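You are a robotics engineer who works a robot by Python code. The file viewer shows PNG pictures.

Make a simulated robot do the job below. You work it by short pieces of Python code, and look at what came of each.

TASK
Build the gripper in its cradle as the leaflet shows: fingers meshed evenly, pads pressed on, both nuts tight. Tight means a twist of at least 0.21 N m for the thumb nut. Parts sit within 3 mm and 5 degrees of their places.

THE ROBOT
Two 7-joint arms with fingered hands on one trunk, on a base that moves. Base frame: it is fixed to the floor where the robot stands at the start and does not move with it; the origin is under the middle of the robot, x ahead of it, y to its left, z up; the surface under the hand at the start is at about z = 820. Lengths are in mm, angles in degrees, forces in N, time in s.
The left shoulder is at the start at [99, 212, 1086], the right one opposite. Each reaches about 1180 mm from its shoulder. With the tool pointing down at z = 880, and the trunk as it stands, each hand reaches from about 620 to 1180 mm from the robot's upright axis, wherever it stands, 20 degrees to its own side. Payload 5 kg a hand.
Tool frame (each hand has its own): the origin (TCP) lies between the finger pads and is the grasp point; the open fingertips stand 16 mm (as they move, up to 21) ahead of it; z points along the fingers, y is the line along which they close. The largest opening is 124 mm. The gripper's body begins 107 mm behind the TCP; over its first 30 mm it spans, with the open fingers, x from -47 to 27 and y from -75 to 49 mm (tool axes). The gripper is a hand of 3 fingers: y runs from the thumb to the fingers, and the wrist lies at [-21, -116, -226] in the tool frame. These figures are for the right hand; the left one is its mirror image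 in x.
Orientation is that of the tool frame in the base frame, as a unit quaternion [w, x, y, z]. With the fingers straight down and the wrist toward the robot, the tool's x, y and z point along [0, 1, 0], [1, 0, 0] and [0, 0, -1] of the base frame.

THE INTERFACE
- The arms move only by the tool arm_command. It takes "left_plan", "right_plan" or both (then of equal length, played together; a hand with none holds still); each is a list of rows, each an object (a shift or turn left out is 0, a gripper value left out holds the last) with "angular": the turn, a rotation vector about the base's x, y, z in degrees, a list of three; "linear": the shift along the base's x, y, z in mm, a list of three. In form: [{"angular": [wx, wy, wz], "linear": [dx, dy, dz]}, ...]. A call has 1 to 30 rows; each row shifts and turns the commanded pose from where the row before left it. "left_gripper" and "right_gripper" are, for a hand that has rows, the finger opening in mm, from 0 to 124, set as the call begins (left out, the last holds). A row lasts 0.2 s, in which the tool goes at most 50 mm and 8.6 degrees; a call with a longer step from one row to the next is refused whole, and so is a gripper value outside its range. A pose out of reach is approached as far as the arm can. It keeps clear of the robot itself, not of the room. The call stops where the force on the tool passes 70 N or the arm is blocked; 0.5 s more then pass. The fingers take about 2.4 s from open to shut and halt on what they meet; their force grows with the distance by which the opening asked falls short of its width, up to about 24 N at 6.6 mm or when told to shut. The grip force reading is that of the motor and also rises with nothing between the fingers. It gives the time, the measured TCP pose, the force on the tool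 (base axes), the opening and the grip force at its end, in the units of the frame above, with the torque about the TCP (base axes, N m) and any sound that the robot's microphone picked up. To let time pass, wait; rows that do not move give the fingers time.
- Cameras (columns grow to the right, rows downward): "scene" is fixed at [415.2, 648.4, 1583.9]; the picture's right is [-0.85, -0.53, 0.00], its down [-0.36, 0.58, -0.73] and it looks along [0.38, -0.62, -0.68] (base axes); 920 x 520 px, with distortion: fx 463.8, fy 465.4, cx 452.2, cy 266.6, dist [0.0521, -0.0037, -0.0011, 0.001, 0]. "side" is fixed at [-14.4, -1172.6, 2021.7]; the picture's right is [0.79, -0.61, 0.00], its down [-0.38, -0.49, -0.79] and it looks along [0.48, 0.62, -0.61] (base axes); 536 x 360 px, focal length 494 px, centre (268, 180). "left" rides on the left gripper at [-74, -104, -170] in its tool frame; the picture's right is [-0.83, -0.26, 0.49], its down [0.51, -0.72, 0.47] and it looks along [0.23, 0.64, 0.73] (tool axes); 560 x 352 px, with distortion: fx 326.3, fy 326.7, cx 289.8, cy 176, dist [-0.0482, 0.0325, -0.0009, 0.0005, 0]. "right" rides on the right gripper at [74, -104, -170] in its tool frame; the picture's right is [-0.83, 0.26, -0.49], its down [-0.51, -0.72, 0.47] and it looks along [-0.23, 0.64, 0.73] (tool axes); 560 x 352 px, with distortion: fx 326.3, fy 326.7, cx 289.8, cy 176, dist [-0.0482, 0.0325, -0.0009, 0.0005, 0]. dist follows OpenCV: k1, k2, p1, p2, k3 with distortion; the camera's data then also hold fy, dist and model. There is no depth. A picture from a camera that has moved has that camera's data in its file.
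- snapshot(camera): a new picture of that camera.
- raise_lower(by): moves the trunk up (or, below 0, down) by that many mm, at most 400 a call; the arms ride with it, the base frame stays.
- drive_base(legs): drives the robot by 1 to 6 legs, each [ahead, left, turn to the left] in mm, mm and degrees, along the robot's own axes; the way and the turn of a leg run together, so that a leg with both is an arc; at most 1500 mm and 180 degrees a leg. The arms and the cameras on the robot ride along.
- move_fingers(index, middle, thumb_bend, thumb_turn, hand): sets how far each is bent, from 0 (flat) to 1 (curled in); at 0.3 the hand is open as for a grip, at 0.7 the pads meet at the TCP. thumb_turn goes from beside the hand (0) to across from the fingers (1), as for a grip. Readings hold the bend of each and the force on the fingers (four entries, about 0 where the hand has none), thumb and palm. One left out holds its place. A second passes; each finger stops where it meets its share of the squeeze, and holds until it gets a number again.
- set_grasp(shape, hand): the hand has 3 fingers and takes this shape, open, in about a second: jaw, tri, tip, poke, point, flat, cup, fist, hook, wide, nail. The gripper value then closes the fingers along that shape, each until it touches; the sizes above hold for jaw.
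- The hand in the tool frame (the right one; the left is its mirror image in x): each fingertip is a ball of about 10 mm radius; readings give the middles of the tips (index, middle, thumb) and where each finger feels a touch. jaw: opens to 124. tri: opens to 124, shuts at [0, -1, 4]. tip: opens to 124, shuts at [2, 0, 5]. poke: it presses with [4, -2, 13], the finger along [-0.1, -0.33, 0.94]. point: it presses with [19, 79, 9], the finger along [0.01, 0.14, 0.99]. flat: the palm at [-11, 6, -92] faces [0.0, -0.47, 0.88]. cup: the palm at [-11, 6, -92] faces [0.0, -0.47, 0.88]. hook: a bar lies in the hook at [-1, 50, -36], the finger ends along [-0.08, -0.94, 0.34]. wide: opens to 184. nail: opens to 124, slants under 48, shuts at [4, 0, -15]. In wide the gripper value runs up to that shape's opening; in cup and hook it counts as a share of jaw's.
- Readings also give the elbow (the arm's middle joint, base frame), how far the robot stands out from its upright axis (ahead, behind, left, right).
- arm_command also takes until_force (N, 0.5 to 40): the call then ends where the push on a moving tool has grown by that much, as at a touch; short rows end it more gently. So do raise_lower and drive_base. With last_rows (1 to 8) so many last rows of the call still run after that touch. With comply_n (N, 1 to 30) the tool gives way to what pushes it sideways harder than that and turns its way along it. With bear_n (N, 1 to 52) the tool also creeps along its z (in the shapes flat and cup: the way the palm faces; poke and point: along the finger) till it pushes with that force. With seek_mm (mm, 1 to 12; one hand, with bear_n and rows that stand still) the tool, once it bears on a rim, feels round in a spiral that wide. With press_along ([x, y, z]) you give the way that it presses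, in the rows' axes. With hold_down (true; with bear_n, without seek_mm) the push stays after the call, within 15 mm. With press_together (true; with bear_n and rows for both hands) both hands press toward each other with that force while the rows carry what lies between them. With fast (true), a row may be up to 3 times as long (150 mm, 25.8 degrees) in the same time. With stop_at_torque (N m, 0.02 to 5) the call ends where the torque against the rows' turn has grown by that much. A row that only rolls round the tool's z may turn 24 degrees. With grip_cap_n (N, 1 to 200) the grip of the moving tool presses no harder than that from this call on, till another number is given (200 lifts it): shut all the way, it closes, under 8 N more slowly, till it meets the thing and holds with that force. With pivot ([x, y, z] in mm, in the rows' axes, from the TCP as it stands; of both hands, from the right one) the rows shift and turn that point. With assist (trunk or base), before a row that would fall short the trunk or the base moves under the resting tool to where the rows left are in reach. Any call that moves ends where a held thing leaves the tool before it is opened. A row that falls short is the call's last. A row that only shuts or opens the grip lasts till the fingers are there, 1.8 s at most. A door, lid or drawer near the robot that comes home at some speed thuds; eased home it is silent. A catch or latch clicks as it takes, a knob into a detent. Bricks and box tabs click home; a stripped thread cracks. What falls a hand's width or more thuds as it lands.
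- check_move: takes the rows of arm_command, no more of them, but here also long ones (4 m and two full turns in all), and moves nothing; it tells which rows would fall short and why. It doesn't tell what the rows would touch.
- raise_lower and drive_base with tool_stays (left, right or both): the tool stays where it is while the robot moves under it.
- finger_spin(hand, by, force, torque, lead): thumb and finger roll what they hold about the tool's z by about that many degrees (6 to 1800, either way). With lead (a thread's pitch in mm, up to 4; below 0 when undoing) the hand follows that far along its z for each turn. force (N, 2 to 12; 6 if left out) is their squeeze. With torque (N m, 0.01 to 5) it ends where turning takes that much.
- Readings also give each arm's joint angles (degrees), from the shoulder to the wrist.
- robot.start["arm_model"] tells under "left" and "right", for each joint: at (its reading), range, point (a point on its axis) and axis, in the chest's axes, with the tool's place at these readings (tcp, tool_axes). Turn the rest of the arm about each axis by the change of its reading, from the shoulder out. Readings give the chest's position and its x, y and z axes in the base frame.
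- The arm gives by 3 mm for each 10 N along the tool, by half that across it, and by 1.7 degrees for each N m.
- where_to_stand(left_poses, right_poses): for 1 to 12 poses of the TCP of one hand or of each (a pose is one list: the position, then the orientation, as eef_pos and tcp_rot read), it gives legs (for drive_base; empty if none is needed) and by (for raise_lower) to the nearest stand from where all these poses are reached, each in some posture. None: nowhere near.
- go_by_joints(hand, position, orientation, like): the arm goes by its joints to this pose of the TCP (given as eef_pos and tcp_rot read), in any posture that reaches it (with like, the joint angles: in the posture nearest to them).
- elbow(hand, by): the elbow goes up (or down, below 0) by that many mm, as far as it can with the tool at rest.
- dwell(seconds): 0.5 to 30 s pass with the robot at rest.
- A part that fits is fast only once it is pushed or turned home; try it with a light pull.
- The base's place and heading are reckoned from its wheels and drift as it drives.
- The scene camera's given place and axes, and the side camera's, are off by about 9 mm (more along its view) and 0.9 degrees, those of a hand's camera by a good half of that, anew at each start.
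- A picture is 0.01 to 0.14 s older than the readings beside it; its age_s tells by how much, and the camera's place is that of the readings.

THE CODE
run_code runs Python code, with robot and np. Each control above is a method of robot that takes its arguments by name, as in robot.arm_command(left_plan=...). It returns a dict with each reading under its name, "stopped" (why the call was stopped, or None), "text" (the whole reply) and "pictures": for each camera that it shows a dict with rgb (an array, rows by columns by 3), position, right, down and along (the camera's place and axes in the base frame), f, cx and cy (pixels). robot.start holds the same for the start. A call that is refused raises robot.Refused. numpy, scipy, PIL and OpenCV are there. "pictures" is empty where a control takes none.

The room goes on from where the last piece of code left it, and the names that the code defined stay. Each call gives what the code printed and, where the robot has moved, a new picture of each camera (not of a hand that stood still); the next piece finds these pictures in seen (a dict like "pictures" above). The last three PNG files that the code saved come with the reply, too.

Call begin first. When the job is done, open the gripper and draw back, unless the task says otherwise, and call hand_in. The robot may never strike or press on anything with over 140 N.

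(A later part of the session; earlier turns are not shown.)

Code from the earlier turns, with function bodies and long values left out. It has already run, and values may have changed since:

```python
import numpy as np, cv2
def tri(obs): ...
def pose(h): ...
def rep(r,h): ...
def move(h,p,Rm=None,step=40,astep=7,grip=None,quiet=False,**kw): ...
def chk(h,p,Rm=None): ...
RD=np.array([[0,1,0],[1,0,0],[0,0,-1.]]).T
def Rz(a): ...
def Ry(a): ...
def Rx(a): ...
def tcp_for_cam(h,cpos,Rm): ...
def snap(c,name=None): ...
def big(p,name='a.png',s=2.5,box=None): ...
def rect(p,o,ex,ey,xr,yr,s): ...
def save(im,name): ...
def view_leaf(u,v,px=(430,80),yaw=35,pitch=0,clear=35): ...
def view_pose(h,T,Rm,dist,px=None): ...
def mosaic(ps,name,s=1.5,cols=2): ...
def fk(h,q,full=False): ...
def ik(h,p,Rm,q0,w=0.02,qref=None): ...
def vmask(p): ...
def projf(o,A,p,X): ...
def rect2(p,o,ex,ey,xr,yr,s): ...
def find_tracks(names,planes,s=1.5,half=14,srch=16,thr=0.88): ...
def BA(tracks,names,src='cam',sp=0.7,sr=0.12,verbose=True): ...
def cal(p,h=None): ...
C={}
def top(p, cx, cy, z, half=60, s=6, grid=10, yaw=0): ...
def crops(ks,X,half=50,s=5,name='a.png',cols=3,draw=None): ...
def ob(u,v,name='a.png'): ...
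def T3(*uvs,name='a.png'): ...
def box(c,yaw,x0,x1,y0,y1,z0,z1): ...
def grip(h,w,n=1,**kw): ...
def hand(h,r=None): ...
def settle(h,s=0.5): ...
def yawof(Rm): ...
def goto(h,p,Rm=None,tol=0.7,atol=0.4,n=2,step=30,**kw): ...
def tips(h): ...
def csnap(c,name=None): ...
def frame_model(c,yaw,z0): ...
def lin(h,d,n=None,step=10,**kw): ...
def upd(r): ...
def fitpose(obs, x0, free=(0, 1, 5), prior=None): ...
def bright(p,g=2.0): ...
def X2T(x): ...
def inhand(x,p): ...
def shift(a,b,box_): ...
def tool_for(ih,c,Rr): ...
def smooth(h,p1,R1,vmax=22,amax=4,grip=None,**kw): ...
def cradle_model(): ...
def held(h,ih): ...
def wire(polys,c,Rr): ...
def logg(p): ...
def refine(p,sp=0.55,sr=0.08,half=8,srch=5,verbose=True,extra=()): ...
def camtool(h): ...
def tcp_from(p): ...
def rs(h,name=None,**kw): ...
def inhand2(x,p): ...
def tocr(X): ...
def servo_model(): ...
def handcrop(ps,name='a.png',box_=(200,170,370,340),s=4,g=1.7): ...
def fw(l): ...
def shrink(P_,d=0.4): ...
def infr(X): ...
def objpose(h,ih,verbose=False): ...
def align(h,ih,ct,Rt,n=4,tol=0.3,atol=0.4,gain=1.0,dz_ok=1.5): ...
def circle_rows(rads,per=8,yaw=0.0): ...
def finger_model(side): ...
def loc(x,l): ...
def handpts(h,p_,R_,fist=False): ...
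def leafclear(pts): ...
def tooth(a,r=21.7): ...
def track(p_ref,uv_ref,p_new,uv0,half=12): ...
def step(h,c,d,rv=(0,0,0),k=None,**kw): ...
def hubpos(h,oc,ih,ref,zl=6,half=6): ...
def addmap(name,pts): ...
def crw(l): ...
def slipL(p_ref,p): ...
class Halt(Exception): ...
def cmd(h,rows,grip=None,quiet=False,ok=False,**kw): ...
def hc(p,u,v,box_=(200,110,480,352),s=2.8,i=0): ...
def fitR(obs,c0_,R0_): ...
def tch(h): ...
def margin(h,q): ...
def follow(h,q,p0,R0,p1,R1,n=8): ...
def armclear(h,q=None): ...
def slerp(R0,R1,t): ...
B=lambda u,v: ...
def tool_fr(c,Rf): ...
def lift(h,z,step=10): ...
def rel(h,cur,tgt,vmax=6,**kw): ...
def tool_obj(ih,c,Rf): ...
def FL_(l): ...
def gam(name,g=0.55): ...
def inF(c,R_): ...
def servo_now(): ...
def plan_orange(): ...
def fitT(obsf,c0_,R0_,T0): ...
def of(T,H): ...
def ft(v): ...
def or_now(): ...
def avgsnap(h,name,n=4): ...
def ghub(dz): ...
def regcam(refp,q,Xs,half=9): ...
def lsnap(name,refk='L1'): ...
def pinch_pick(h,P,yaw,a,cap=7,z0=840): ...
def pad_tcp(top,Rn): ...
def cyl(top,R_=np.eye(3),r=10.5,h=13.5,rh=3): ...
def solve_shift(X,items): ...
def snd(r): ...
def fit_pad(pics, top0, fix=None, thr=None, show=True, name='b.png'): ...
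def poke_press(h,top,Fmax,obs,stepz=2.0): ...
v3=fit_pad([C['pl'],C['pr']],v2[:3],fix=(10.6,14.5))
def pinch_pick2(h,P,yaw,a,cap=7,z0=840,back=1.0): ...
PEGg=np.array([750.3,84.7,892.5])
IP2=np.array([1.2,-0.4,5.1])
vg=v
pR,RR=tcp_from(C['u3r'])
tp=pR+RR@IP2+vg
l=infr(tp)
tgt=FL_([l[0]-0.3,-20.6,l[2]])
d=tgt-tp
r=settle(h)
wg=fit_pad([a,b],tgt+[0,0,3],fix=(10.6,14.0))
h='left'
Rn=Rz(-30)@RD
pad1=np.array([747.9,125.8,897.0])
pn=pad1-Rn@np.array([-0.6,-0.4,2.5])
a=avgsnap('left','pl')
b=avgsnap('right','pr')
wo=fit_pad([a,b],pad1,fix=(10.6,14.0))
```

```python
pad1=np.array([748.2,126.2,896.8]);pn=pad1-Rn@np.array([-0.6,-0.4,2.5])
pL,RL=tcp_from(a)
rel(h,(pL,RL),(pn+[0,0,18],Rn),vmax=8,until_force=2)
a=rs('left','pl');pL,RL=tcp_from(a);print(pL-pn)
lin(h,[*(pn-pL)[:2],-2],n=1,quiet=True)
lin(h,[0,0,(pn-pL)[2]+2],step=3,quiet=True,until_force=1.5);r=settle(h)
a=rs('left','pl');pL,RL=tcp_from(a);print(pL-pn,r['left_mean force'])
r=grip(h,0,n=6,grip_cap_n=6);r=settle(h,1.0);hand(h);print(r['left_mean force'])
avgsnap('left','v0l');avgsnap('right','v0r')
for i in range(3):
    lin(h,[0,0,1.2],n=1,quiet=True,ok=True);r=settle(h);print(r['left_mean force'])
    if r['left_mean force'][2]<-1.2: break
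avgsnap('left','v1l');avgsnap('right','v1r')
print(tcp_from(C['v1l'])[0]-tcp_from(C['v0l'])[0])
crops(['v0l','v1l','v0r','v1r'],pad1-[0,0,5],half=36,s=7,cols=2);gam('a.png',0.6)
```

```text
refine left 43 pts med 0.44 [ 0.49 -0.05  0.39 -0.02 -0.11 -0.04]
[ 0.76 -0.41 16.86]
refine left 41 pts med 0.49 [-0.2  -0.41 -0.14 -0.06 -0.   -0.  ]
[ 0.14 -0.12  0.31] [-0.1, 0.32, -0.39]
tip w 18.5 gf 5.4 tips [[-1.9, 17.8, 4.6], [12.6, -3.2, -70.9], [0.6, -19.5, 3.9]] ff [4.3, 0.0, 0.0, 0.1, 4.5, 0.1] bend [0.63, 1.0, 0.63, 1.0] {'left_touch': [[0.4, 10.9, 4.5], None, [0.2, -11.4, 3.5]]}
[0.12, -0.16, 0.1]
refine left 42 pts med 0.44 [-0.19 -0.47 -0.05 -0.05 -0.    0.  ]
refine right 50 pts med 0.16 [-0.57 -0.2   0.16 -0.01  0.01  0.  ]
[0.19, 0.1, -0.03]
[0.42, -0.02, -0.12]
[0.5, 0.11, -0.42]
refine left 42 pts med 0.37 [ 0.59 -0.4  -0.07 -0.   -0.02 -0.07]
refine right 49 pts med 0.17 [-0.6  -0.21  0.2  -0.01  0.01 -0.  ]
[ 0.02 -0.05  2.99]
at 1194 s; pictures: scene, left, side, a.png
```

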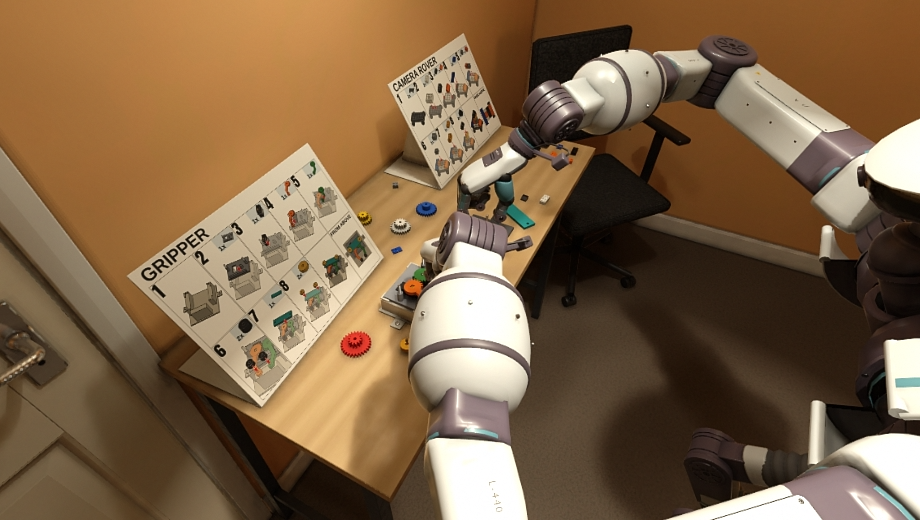

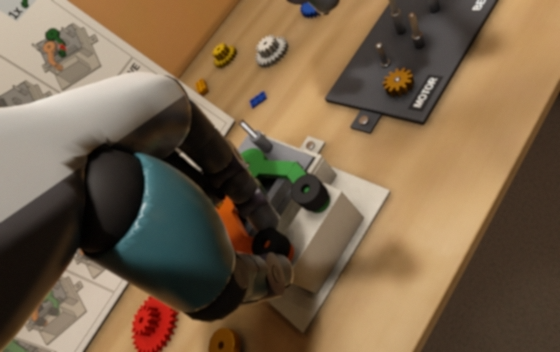

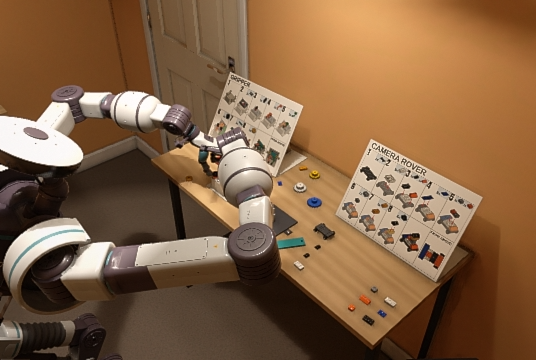

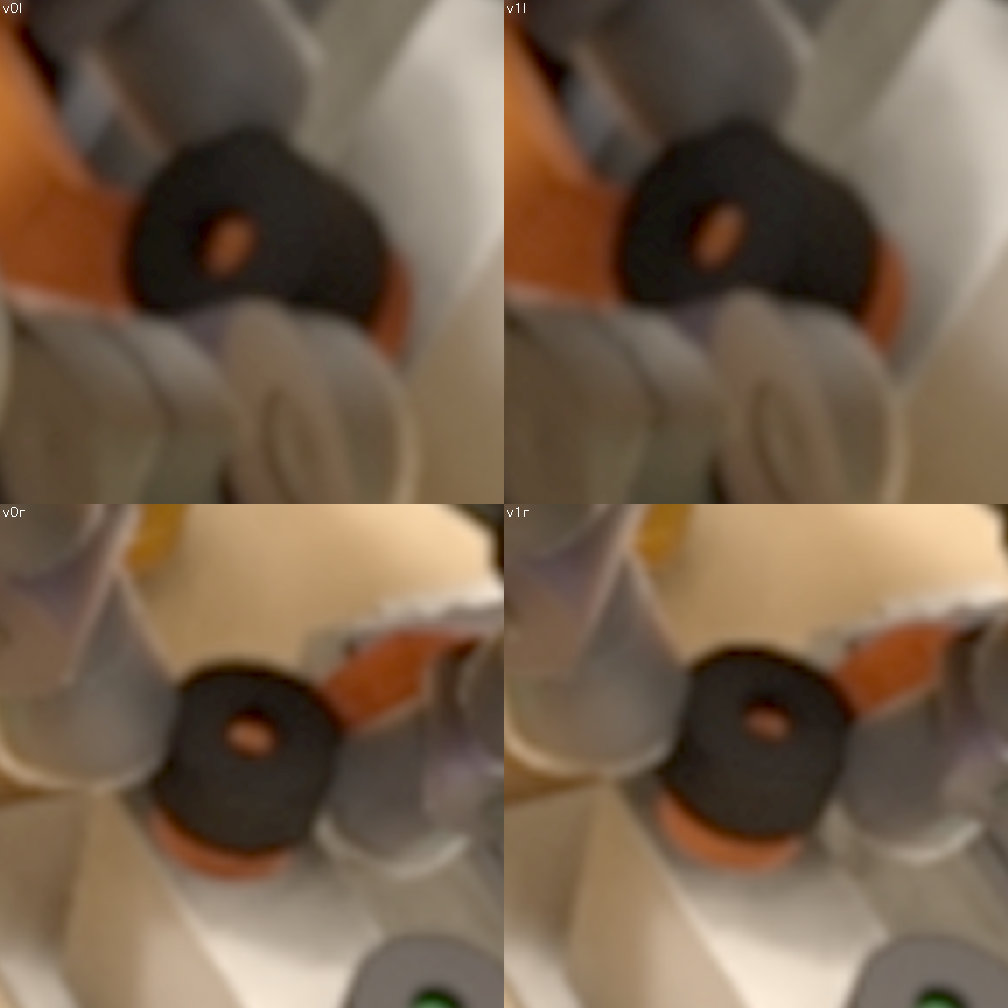

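```python
dd=FL_([-82.4,21.0,40])-FL_([-82.2,23.1,40])
lin(h,[dd[0],dd[1],-2],n=3,quiet=True,ok=True);r=settle(h);print(r['left_mean force'])
def pinch_press(h,Fmax=20,obs=None):
    for i in range(5):
        r=lin(h,[0,0,-1.2],n=1,quiet=True,ok=True);r=settle(h);print(r[h+'_mean force'])
        if r[h+'_mean force'][2]>1.5: break
    r=grip(h,0,n=4,grip_cap_n=24);r=settle(h,1.5);hand(h);print(r[h+'_mean force'])
    pp=[]
    for i in range(14):
        F=np.array(r[h+'_mean force'])
        r1=lin(h,[np.clip(F[0]*0.15,-0.3,0.3),np.clip(F[1]*0.15,-0.3,0.3),-1.5],n=1,quiet=True,ok=True);r=settle(h);F1=np.array(r[h+'_mean force'])
        print(pose(h)[0],F1,r[h+'_finger forces'][0],snd(r1),snd(r),r1['stopped'])
        if obs: pp.append(csnap(obs))
        if F1[2]>Fmax or np.hypot(F1[0],F1[1])>2.5 or (F1[2]>10 and F1[2]<F[2]+0.4): break
    print('unload')
    for i in range(16):
        F=np.array(r[h+'_mean force'])
        if F[2]<2.2: break
        r1=lin(h,[np.clip(F[0]*0.15,-0.3,0.3),np.clip(F[1]*0.15,-0.3,0.3),min(1.6,(F[2]-1.2)/1.5)],n=1,quiet=True,ok=True);r=settle(h)
        print(pose(h)[0],r[h+'_mean force'])
    return pp
pp=pinch_press('left',20,'right')
avgsnap('left','v0l');avgsnap('right','v0r')
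for i in range(3):
    lin(h,[0,0,1.3],n=1,quiet=True,ok=True);r=settle(h);print(r['left_mean force'])
    if r['left_mean force'][2]<-1.2: break
avgsnap('left','v1l');avgsnap('right','v1r')
print(tcp_from(C['v1l'])[0]-tcp_from(C['v0l'])[0])
crops(['v0l','v1l','v0r','v1r'],pad1-[0,2,5],half=36,s=7,cols=2);gam('a.png',0.6)
crops(['v0r','v1r'],FL_([-40,0,25]),half=70,s=5,cols=2,name='b.png');gam('b.png',0.7)
```

```text
[-0.04, 0.04, -0.11]
[-0.07, -0.12, -0.45]
[-0.11, -0.45, 0.59]
[0.29, 0.02, 1.71]
tip w 18.7 gf 10.3 tips [[-1.9, 16.6, 5.2], [13.2, -3.7, -72.3], [-0.3, -19.0, 2.5]] ff [8.9, 0.0, 0.1, 0.0, 9.5, 0.0] bend [0.64, 1.0, 0.64, 1.0] {'left_touch': [[0.3, 10.7, 4.9], None, [1.3, -10.5, 3.2]]}
[-0.48, -0.1, 1.52]
[747.5 123.5 897.6] [-0.48  0.21  3.45] 19.6 {} {} None
[747.6 123.5 897.4] [-1.08 -0.49  4.81] 19.6 {} {} None
[747.4 123.4 897.2] [-0.73  0.28  6.8 ] 19.7 {} {} None
[746.2 121.7 895.9] [-1.44 -1.09  8.02] 19.1 {} {} None
[745.9 121.6 895.7] [-0.97 -1.92  9.43] 19.7 {} {} None
[745.9 121.8 893.4] [-0.96 -1.83  9.72] 19.7 {} {} None
[744.3 120.6 891.3] [-2.49  0.42  9.2 ] 17.4 {} {} None
unload
[744.3 121.  891.4] [-2.32, -1.73, 7.31]
[744.2 120.9 891.7] [-1.59, -1.21, 4.74]
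[744.4 122.1 892.8] [-1.97, -0.8, 2.32]
[744.5 122.5 893.1] [-2.37, -0.67, 0.6]
refine left 40 pts med 0.39 [ 0.45  0.32 -0.27  0.02 -0.01  0.04]
refine right 55 pts med 0.18 [ 0.39 -0.52  0.17 -0.01 -0.06 -0.14]
[-0.95, -0.39, 0.32]
[-1.17, -0.14, 0.16]
[-1.72, -0.62, 0.19]
refine left 42 pts med 0.45 [ 0.04  0.33 -0.07 -0.01 -0.05  0.03]
refine right 53 pts med 0.18 [ 0.37 -0.46  0.2  -0.01 -0.05 -0.13]
[0.57 0.38 3.53]
at 1214 s; pictures: scene, left, side, a.png, b.png
```

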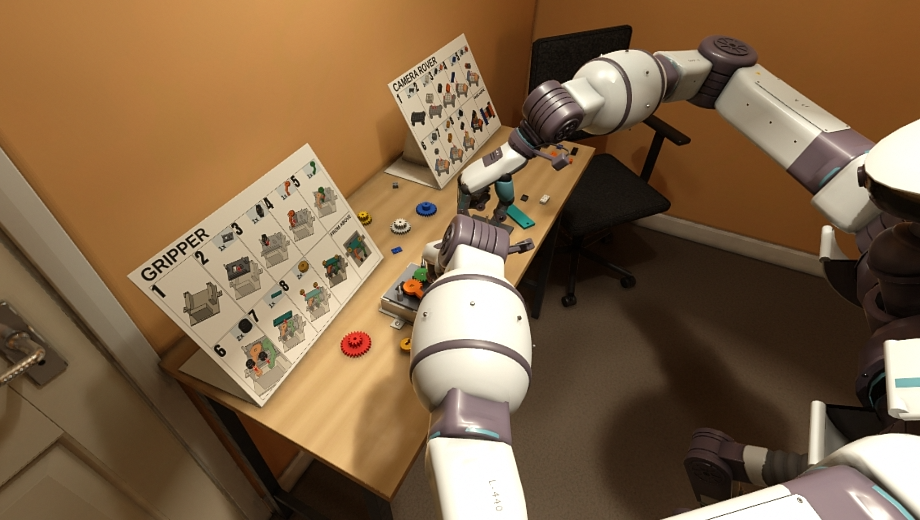

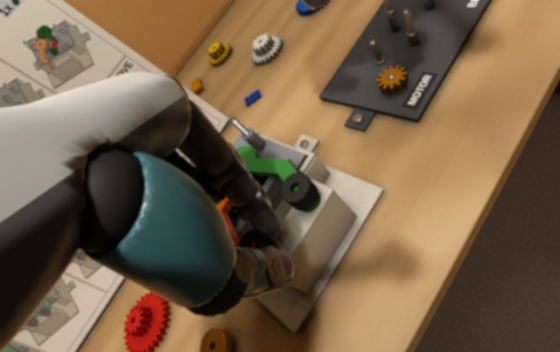

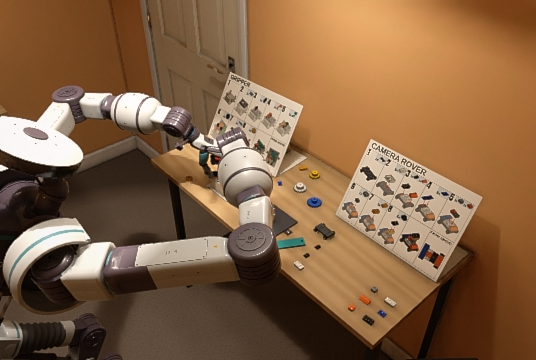

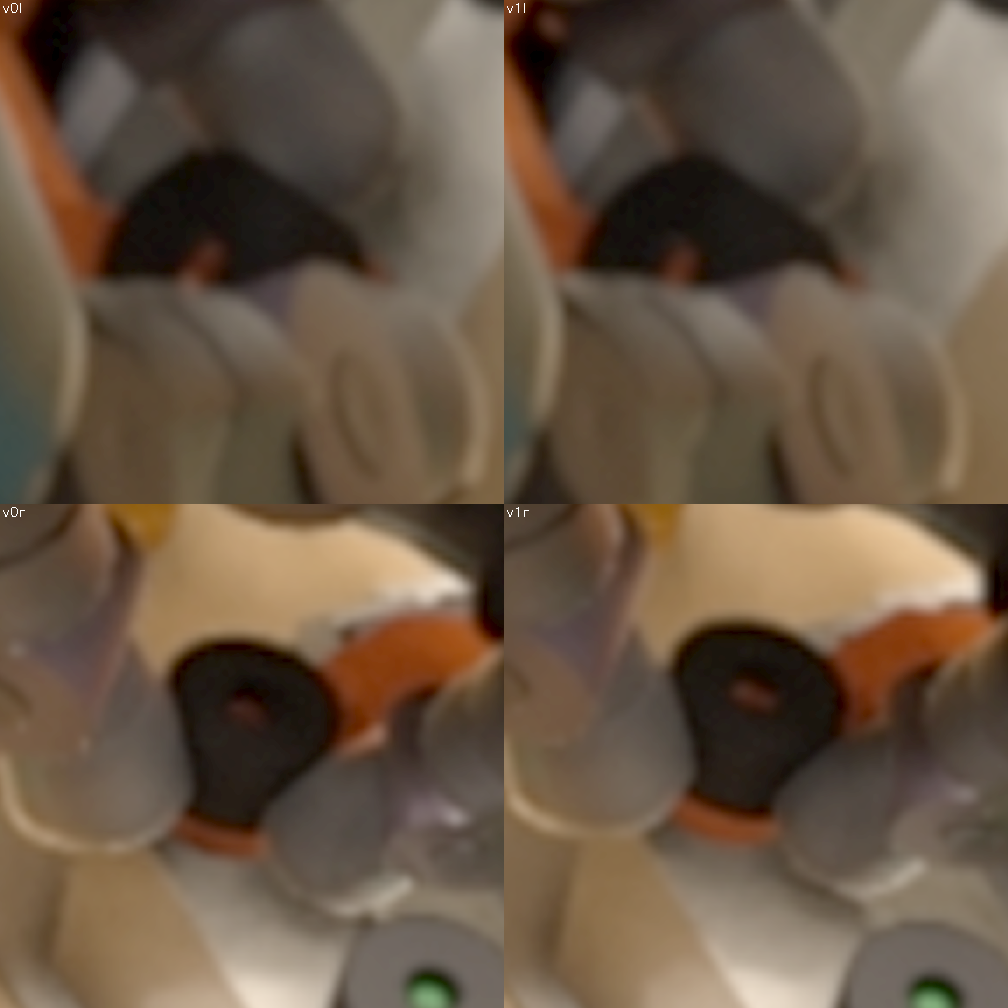

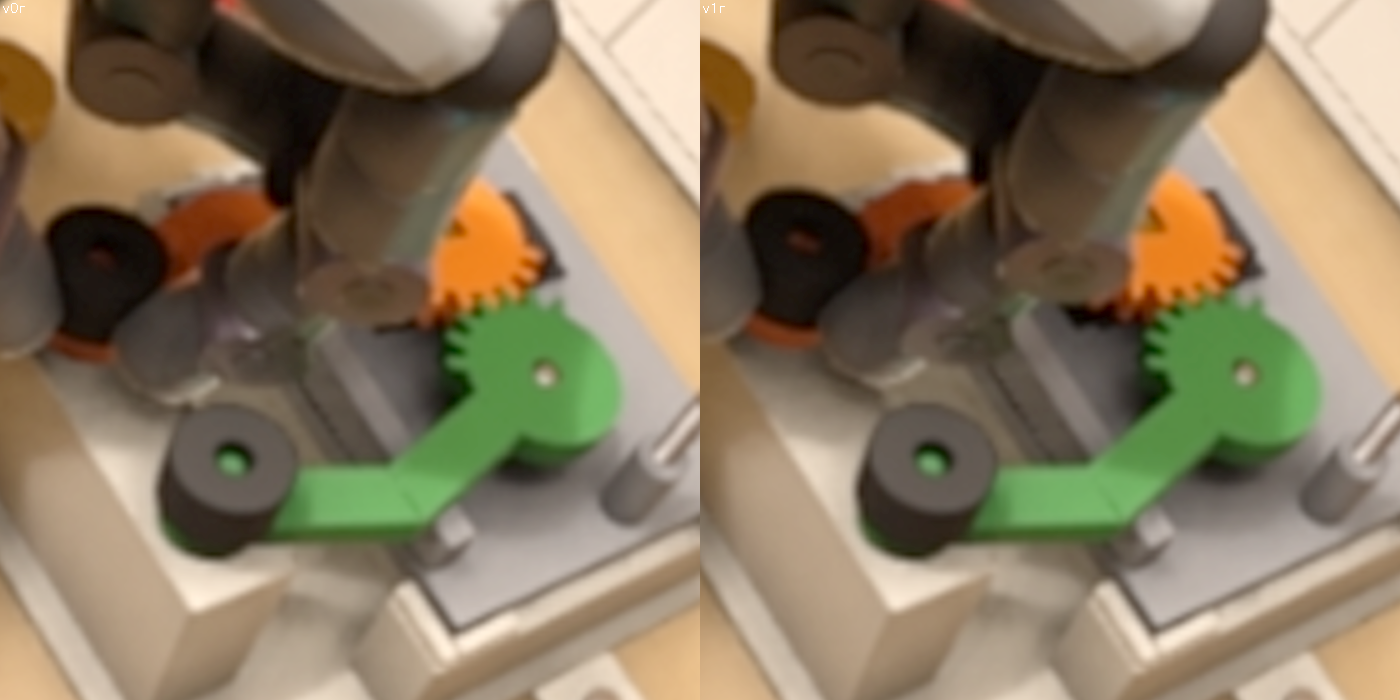

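```python
ws=[C['v1r']]
for d in ([-0.8,-0.8],[-0.8,-0.8],[-0.7,-0.7],[-0.6,0],[0.7,0],[0.7,0],[-0.7,0]):
    lin(h,[d[0],d[1],0],n=2,quiet=True,ok=True);r=settle(h,1.0);print(d,pose(h)[0],r['left_mean force'])
    ws.append(avgsnap('right','w',n=2))
crops(ws,pad1-[0,2,5],half=30,s=6,cols=4);gam('a.png',0.6)
crops([ws[0],ws[-1]],FL_([-40,0,25]),half=70,s=5,cols=2,name='b.png');gam('b.png',0.7)
```

```text
[-0.8, -0.8] [745.  121.2 897.1] [-0.34, 0.19, -0.15]
refine right 53 pts med 0.19 [-0.01  0.46  0.31  0.07 -0.03  0.  ]
[-0.8, -0.8] [743.8 121.4 896.2] [0.22, 0.17, -0.28]
refine right 53 pts med 0.2 [-0.01  0.43  0.28  0.07 -0.03 -0.  ]
[-0.7, -0.7] [743.6 119.8 896.2] [0.51, 0.08, 0.1]
refine right 53 pts med 0.2 [ 0.    0.42  0.31  0.08 -0.03 -0.  ]
[-0.6, 0] [743.6 119.8 896.2] [0.39, 0.13, -0.23]
refine right 53 pts med 0.2 [ 0.01  0.42  0.32  0.08 -0.04 -0.  ]
[0.7, 0] [743.6 119.8 896.2] [0.4, 0.0, -0.21]
refine right 54 pts med 0.2 [ 0.    0.45  0.29  0.07 -0.03 -0.  ]
[0.7, 0] [744.4 119.7 896.8] [-0.2, -0.12, 0.1]
refine right 54 pts med 0.2 [-0.01  0.44  0.32  0.07 -0.03  0.  ]
[-0.7, 0] [744.5 119.7 896.8] [-0.82, 0.07, -0.17]
refine right 54 pts med 0.2 [ 0.01  0.43  0.33  0.07 -0.03  0.  ]
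at 1225 s; pictures: scene, side, a.png, b.png
```

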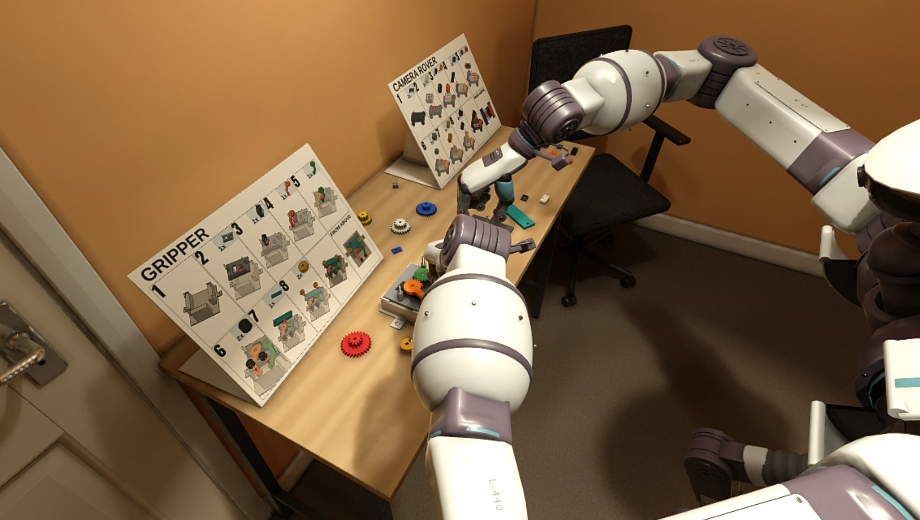

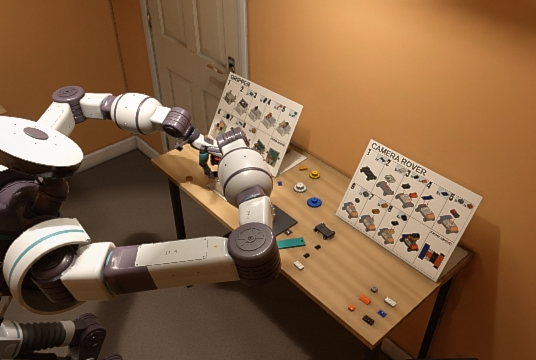

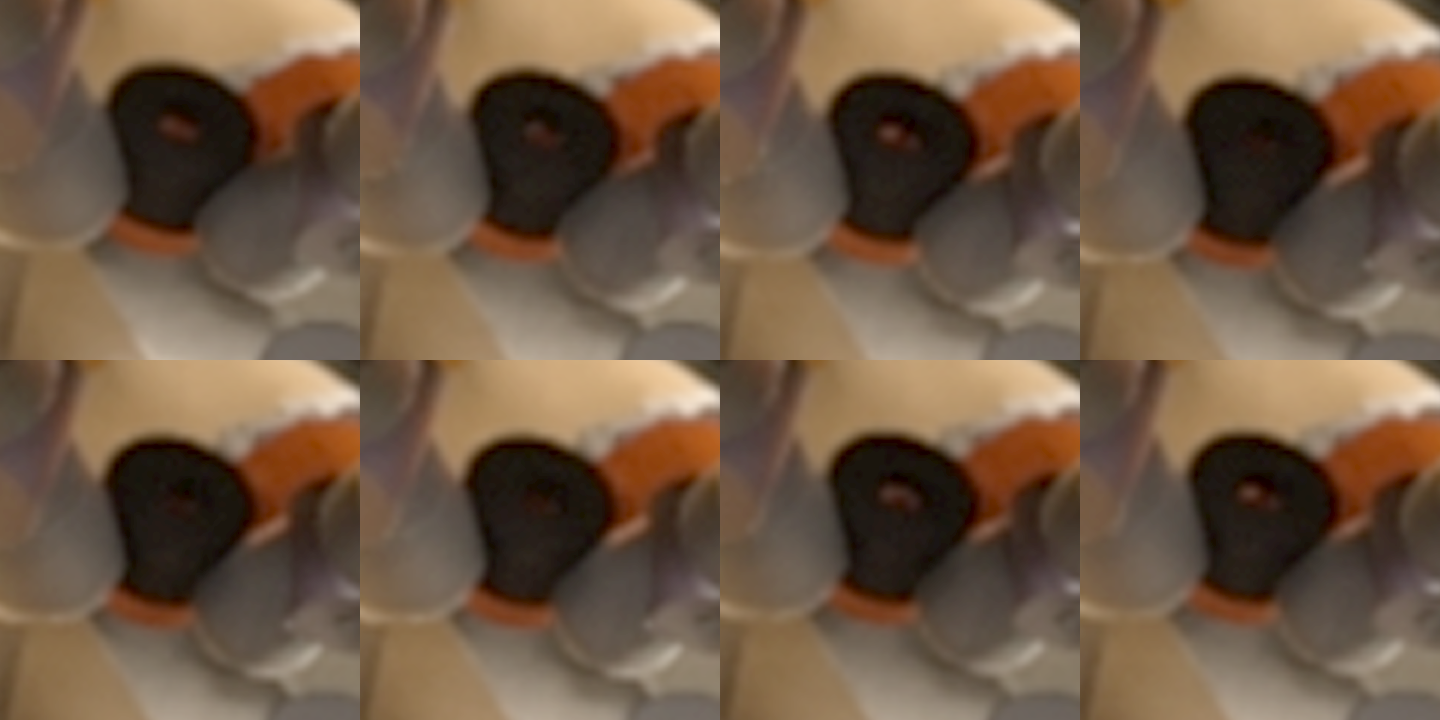

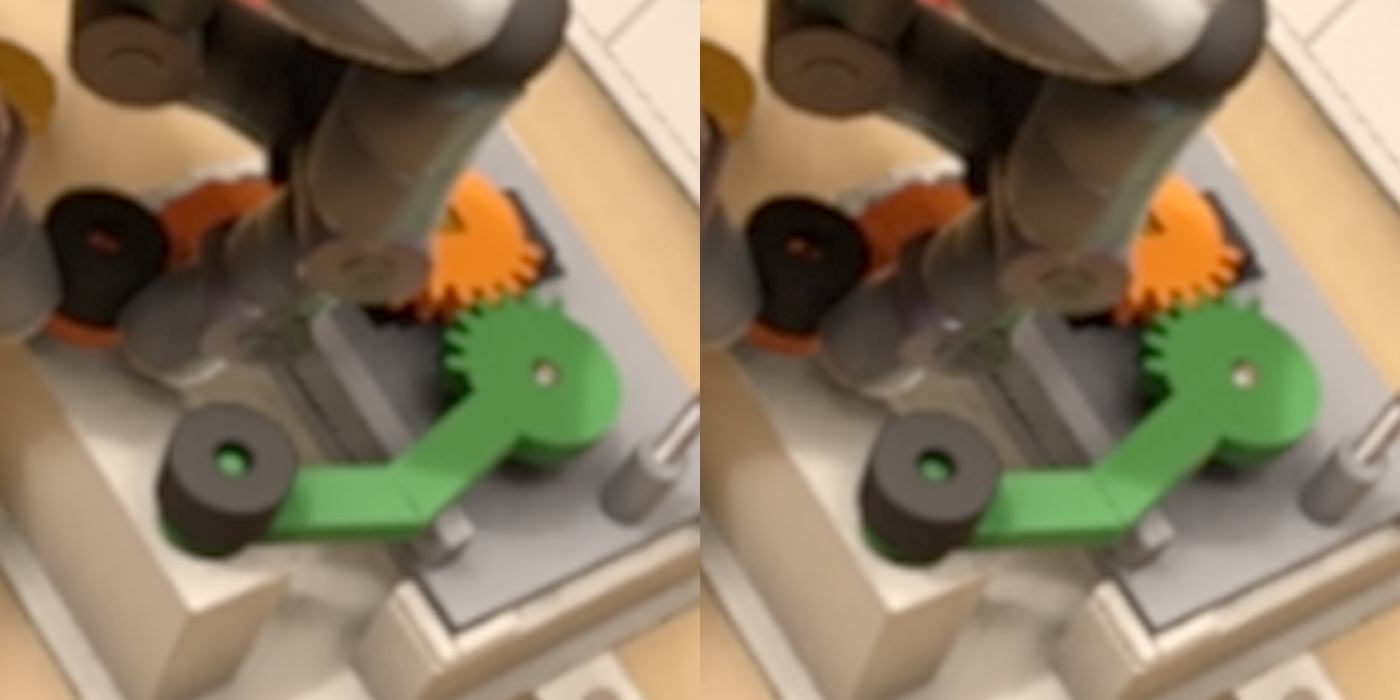

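```python
for i in range(5):
    lin(h,[-0.2 if i==0 else 0,0,-1.0],n=1,quiet=True,ok=True);r=settle(h);print(r['left_mean force'])
    if r['left_mean force'][2]>0.8: break
r=grip(h,29,n=5,grip_cap_n=200,ok=True);hand(h);r=settle(h);print(r['left_mean force'])
lift(h,965,step=7);settle(h);assert pose(h)[0][2]>960
smooth(h,[742,165,965],pose(h)[1],vmax=12,quiet=True);settle(h)
a=avgsnap('right','g_r');b=avgsnap('left','g_l')
wg=fit_pad([a,b],wg[:3],fix=(10.6,14.0));wo=fit_pad([a,b],pad1-[0,1,0],fix=(10.6,14.0),name='c.png');print(infr(wg[:3]),infr(wo[:3]))
crops(['g_r','g_l'],FL_([-40,0,25]),half=80,s=5,cols=2);gam('a.png',0.8)
```

```text
[-0.16, -0.19, -0.01]
[-0.43, 0.19, -0.54]
[-0.1, 0.27, -0.29]
[0.31, 0.4, 1.83]
tip w 31.0 gf 0.0 tips [[-2.0, 23.6, 5.4], [11.8, -3.8, -56.5], [0.6, -26.6, 2.8]] ff [0.1, 0.0, 0.0, 0.0, 0.0, 0.1] bend [0.6, 0.93, 0.6, 1.0] {}
[0.37, -0.11, 0.2]
refine right 67 pts med 0.18 [ 0.04  0.34  0.23  0.09 -0.03 -0.01]
refine left 72 pts med 0.34 [ 0.32  0.67 -0.92 -0.03  0.09  0.05]
pad fit [750.66  80.99 896.4   10.83  14.01] res 0.47386105072006046 [43, 55]
pad fit [747.8  127.62 897.89  10.63  14.  ] res 0.23061713864510125 [57, 50]
[-82.75 -22.21  39.9 ] [-82.6   24.5   41.39]
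at 1237 s; pictures: scene, left, side, b.png, c.png, a.png
```

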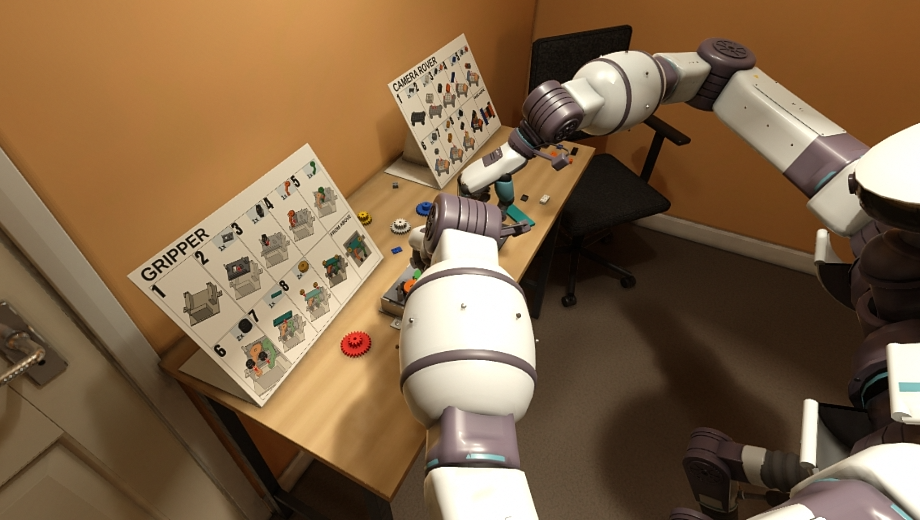

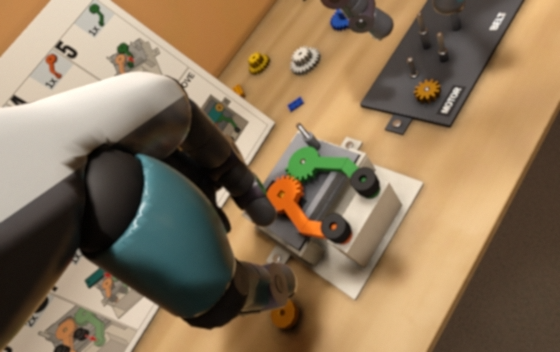

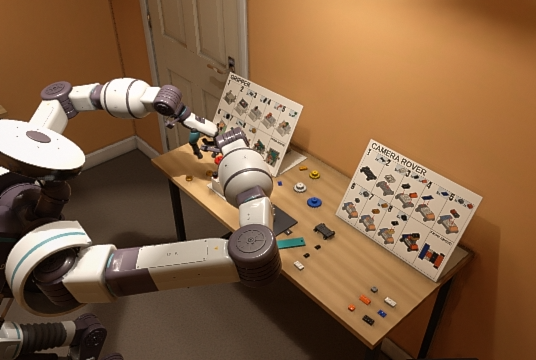

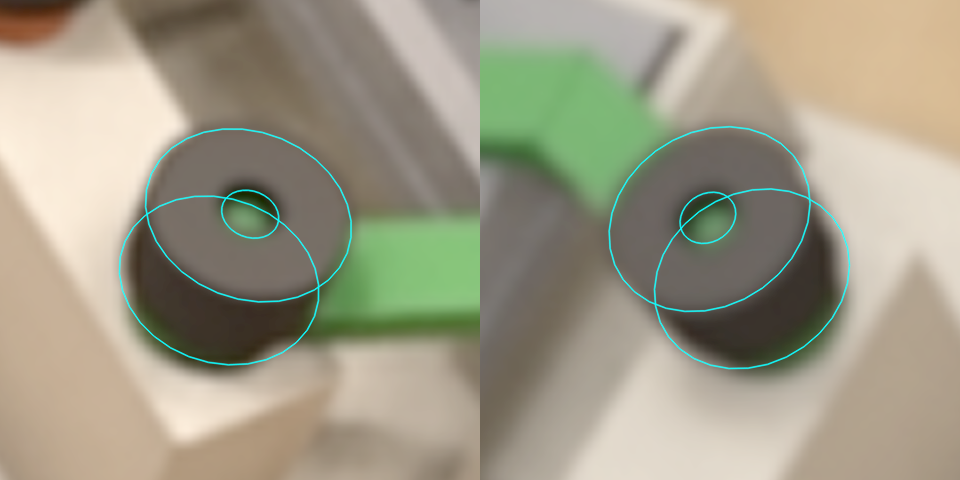

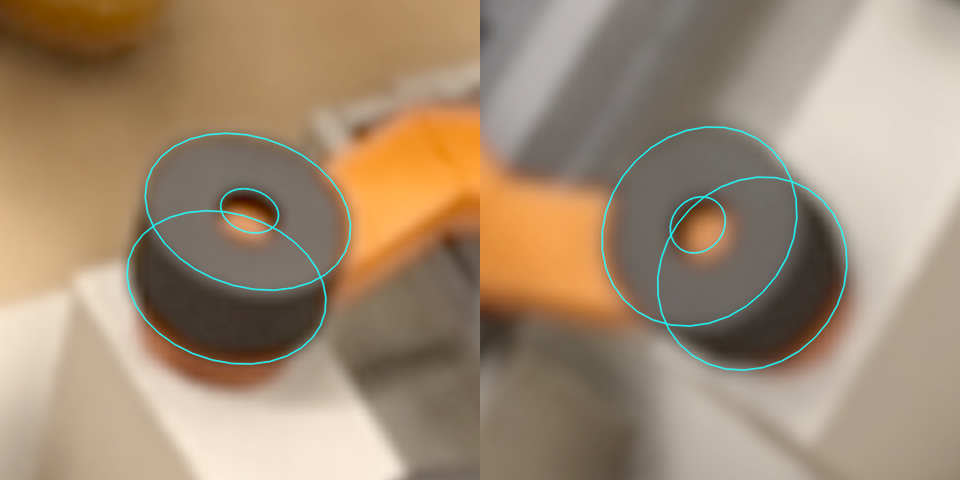

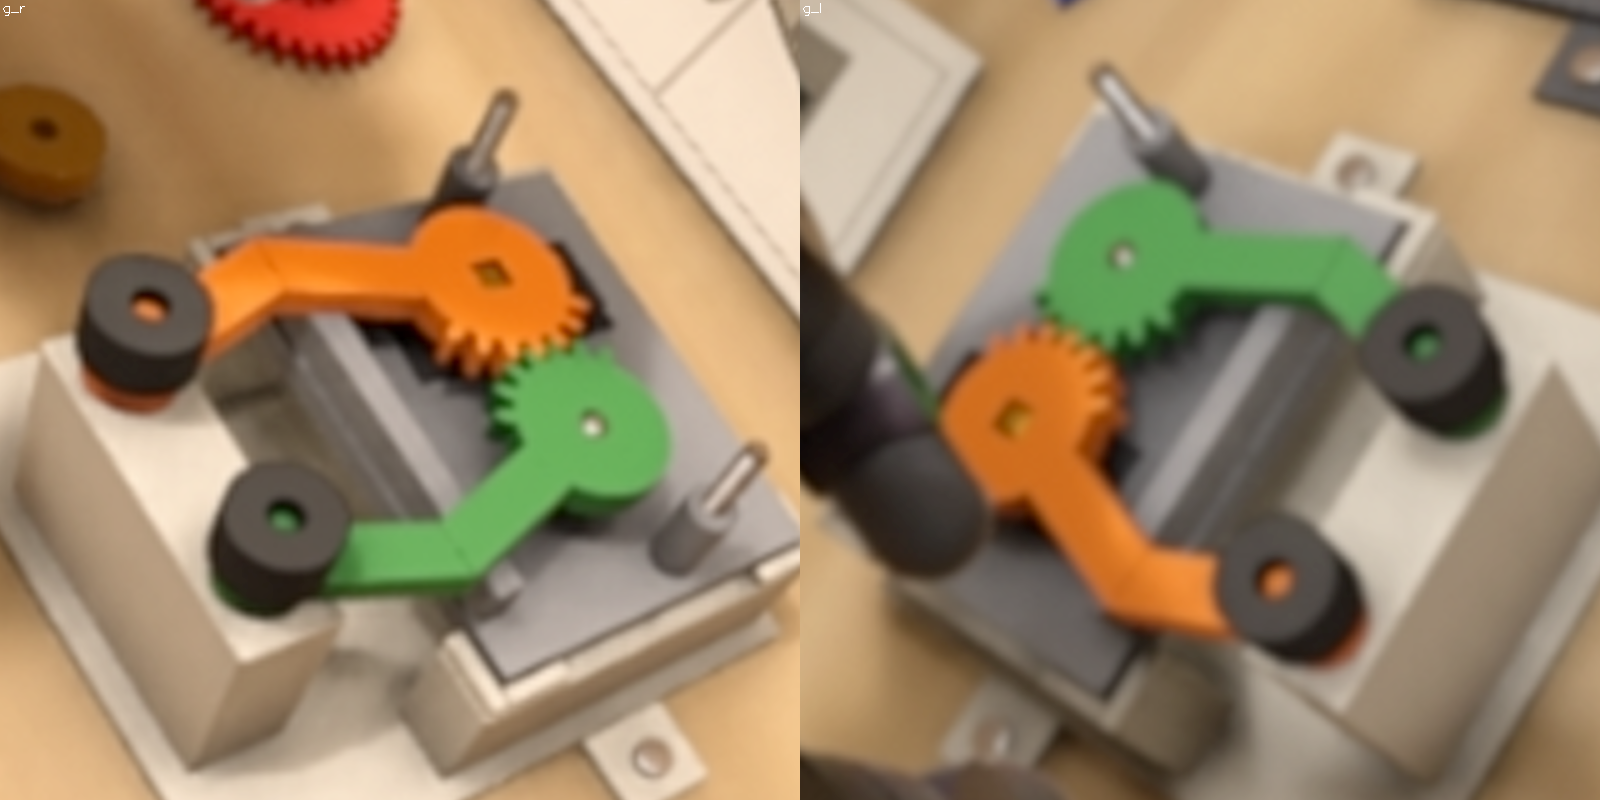

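```python
for k,(u1,u2) in {'pad1':((150,303),(1275,578)),'pad2':((286,513),(1423,342)),'shaft':((490,272),(1016,418)),'pin':((593,424),(1124,257)),'studR':((756,451),(1103,73))}.items():
    X,e=tri([ob(*u1),ob(*u2)]);print(k,infr(X),e)
crops(['g_r','g_l'],FL_([-83,0,35]),half=45,s=9,cols=2,name='b.png');gam('b.png',0.6)
```

```text
pad1 [-82.88  24.5   40.8 ] [0.3, 0.3]
pad2 [-83.16 -21.79  40.88] [0.4, 0.4]
shaft [-5.99 20.07 28.32] [0.4, 0.4]
pin [ -5.02 -19.66  26.53] [0.3, 0.3]
studR [  7.18 -46.9   49.05] [0.5, 0.5]
at 1237 s; pictures: b.png
```

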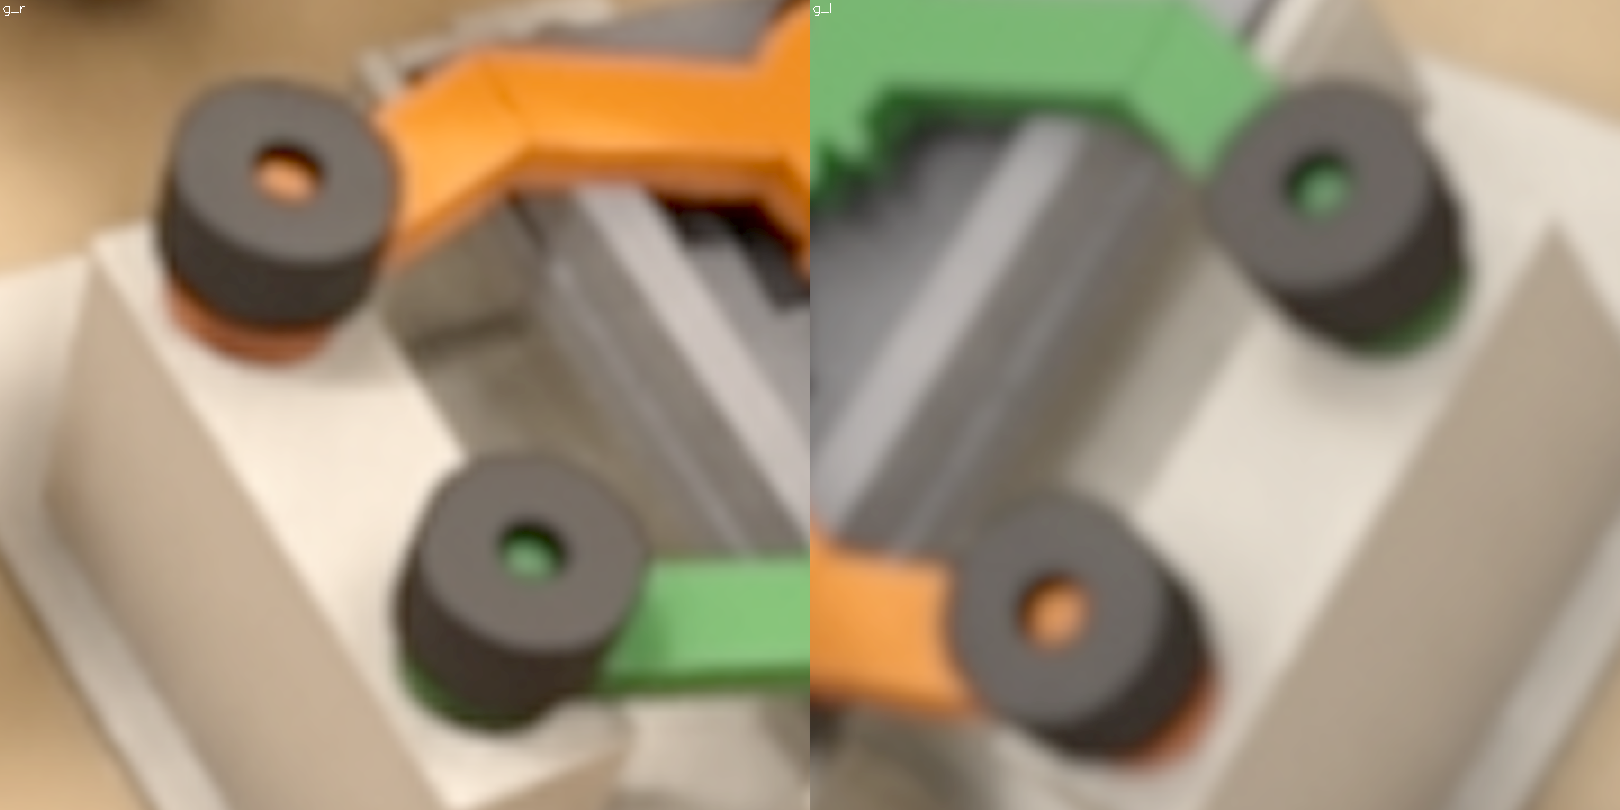

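```python
def go_pinch_pad(h,top,yaw,cap=5,zt=4.5):
    s_=1 if h=='right' else -1
    Rn=Rz(yaw)@RD
    pn=np.array(top)-Rn@np.array([s_*0.7,-0.5,zt])
    smooth(h,pn+[0,0,50],Rn,vmax=12,quiet=True);settle(h)
    a=rs(h);pL,RL=tcp_from(a)
    rel(h,(pL,RL),(pn+[0,0,18],Rn),vmax=8,until_force=2)
    a=rs(h);pL,RL=tcp_from(a);print(pL-pn)
    lin(h,[*(pn-pL)[:2],-2],n=1,quiet=True)
    lin(h,[0,0,(pn-pL)[2]+2],step=3,quiet=True,until_force=1.5);r=settle(h)
    a=rs(h);pL,RL=tcp_from(a);print(pL-pn,r[h+'_mean force'])
    r=grip(h,0,n=6,grip_cap_n=cap);r=settle(h,1.0);hand(h);print(r[h+'_mean force'])
h='left'
go_pinch_pad('left',FL_([-82.8,24.5,40.8]),-30)
b0=avgsnap('right','w0',n=2)
dd=FL_([-82.9,21.8,40])-FL_([-82.8,24.5,40])
lin(h,[dd[0],dd[1],0],n=4,quiet=True,ok=True);r=settle(h,1.0);print(r['left_mean force'])
b1=avgsnap('right','w1',n=2)
r=grip(h,29,n=5,grip_cap_n=200,ok=True);r=settle(h);print(r['left_mean force'],tch(h))
lift(h,965,step=7);settle(h);assert pose(h)[0][2]>960
smooth(h,[742,165,965],pose(h)[1],vmax=12,quiet=True);settle(h)
a=avgsnap('right','g_r');b=avgsnap('left','g_l')
wg=fit_pad([a,b],wg[:3],fix=(10.6,14.0),show=False);wo=fit_pad([a,b],pad1-[0,1,0],fix=(10.6,14.0),show=False);print(infr(wg[:3]),infr(wo[:3]))
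crops(['g_r','g_l'],FL_([-40,0,25]),half=80,s=5,cols=2);gam('a.png',0.8)
```

```text
refine left 43 pts med 0.33 [-0.17  0.07  0.99 -0.04 -0.13  0.01]
refine left 42 pts med 0.36 [ 0.39 -0.46 -0.4  -0.08  0.   -0.07]
[-0.35  0.93 18.08]
refine left 40 pts med 0.45 [ 0.69  0.39 -0.26 -0.03 -0.06 -0.01]
[ 0.68 -0.7   0.55] [-0.1, 0.06, -0.12]
tip w 16.7 gf 5.0 tips [[-2.6, 17.4, 5.9], [12.5, -2.8, -67.6], [0.8, -19.4, 2.3]] ff [4.4, 0.1, 0.1, 0.1, 4.9, 0.0] bend [0.63, 0.99, 0.64, 1.0] {'left_touch': [[0.1, 10.9, 5.1], None, [1.2, -10.8, 2.9]]}
[-1.1, -0.4, 1.89]
refine right 49 pts med 0.18 [ 0.04  0.45  0.28  0.08 -0.04 -0.  ]
[-0.96, 0.49, 2.59]
refine right 49 pts med 0.18 [-0.02  0.39  0.33  0.08 -0.03  0.  ]
[-0.03, 0.11, 0.0] None
refine right 68 pts med 0.17 [ 0.02  0.35  0.27  0.1  -0.03 -0.01]
refine left 71 pts med 0.33 [ 0.5   0.19  0.45  0.03 -0.08  0.04]
pad fit [751.27  81.63 895.86  10.84  14.01] res 0.4951232980222642 [44, 55]
pad fit [748.8  125.4  897.56  10.64  14.  ] res 0.23543895237500578 [60, 50]
[-82.1  -21.62  39.36] [-81.73  22.22  41.06]
at 1258 s; pictures: scene, left, side, a.png
```

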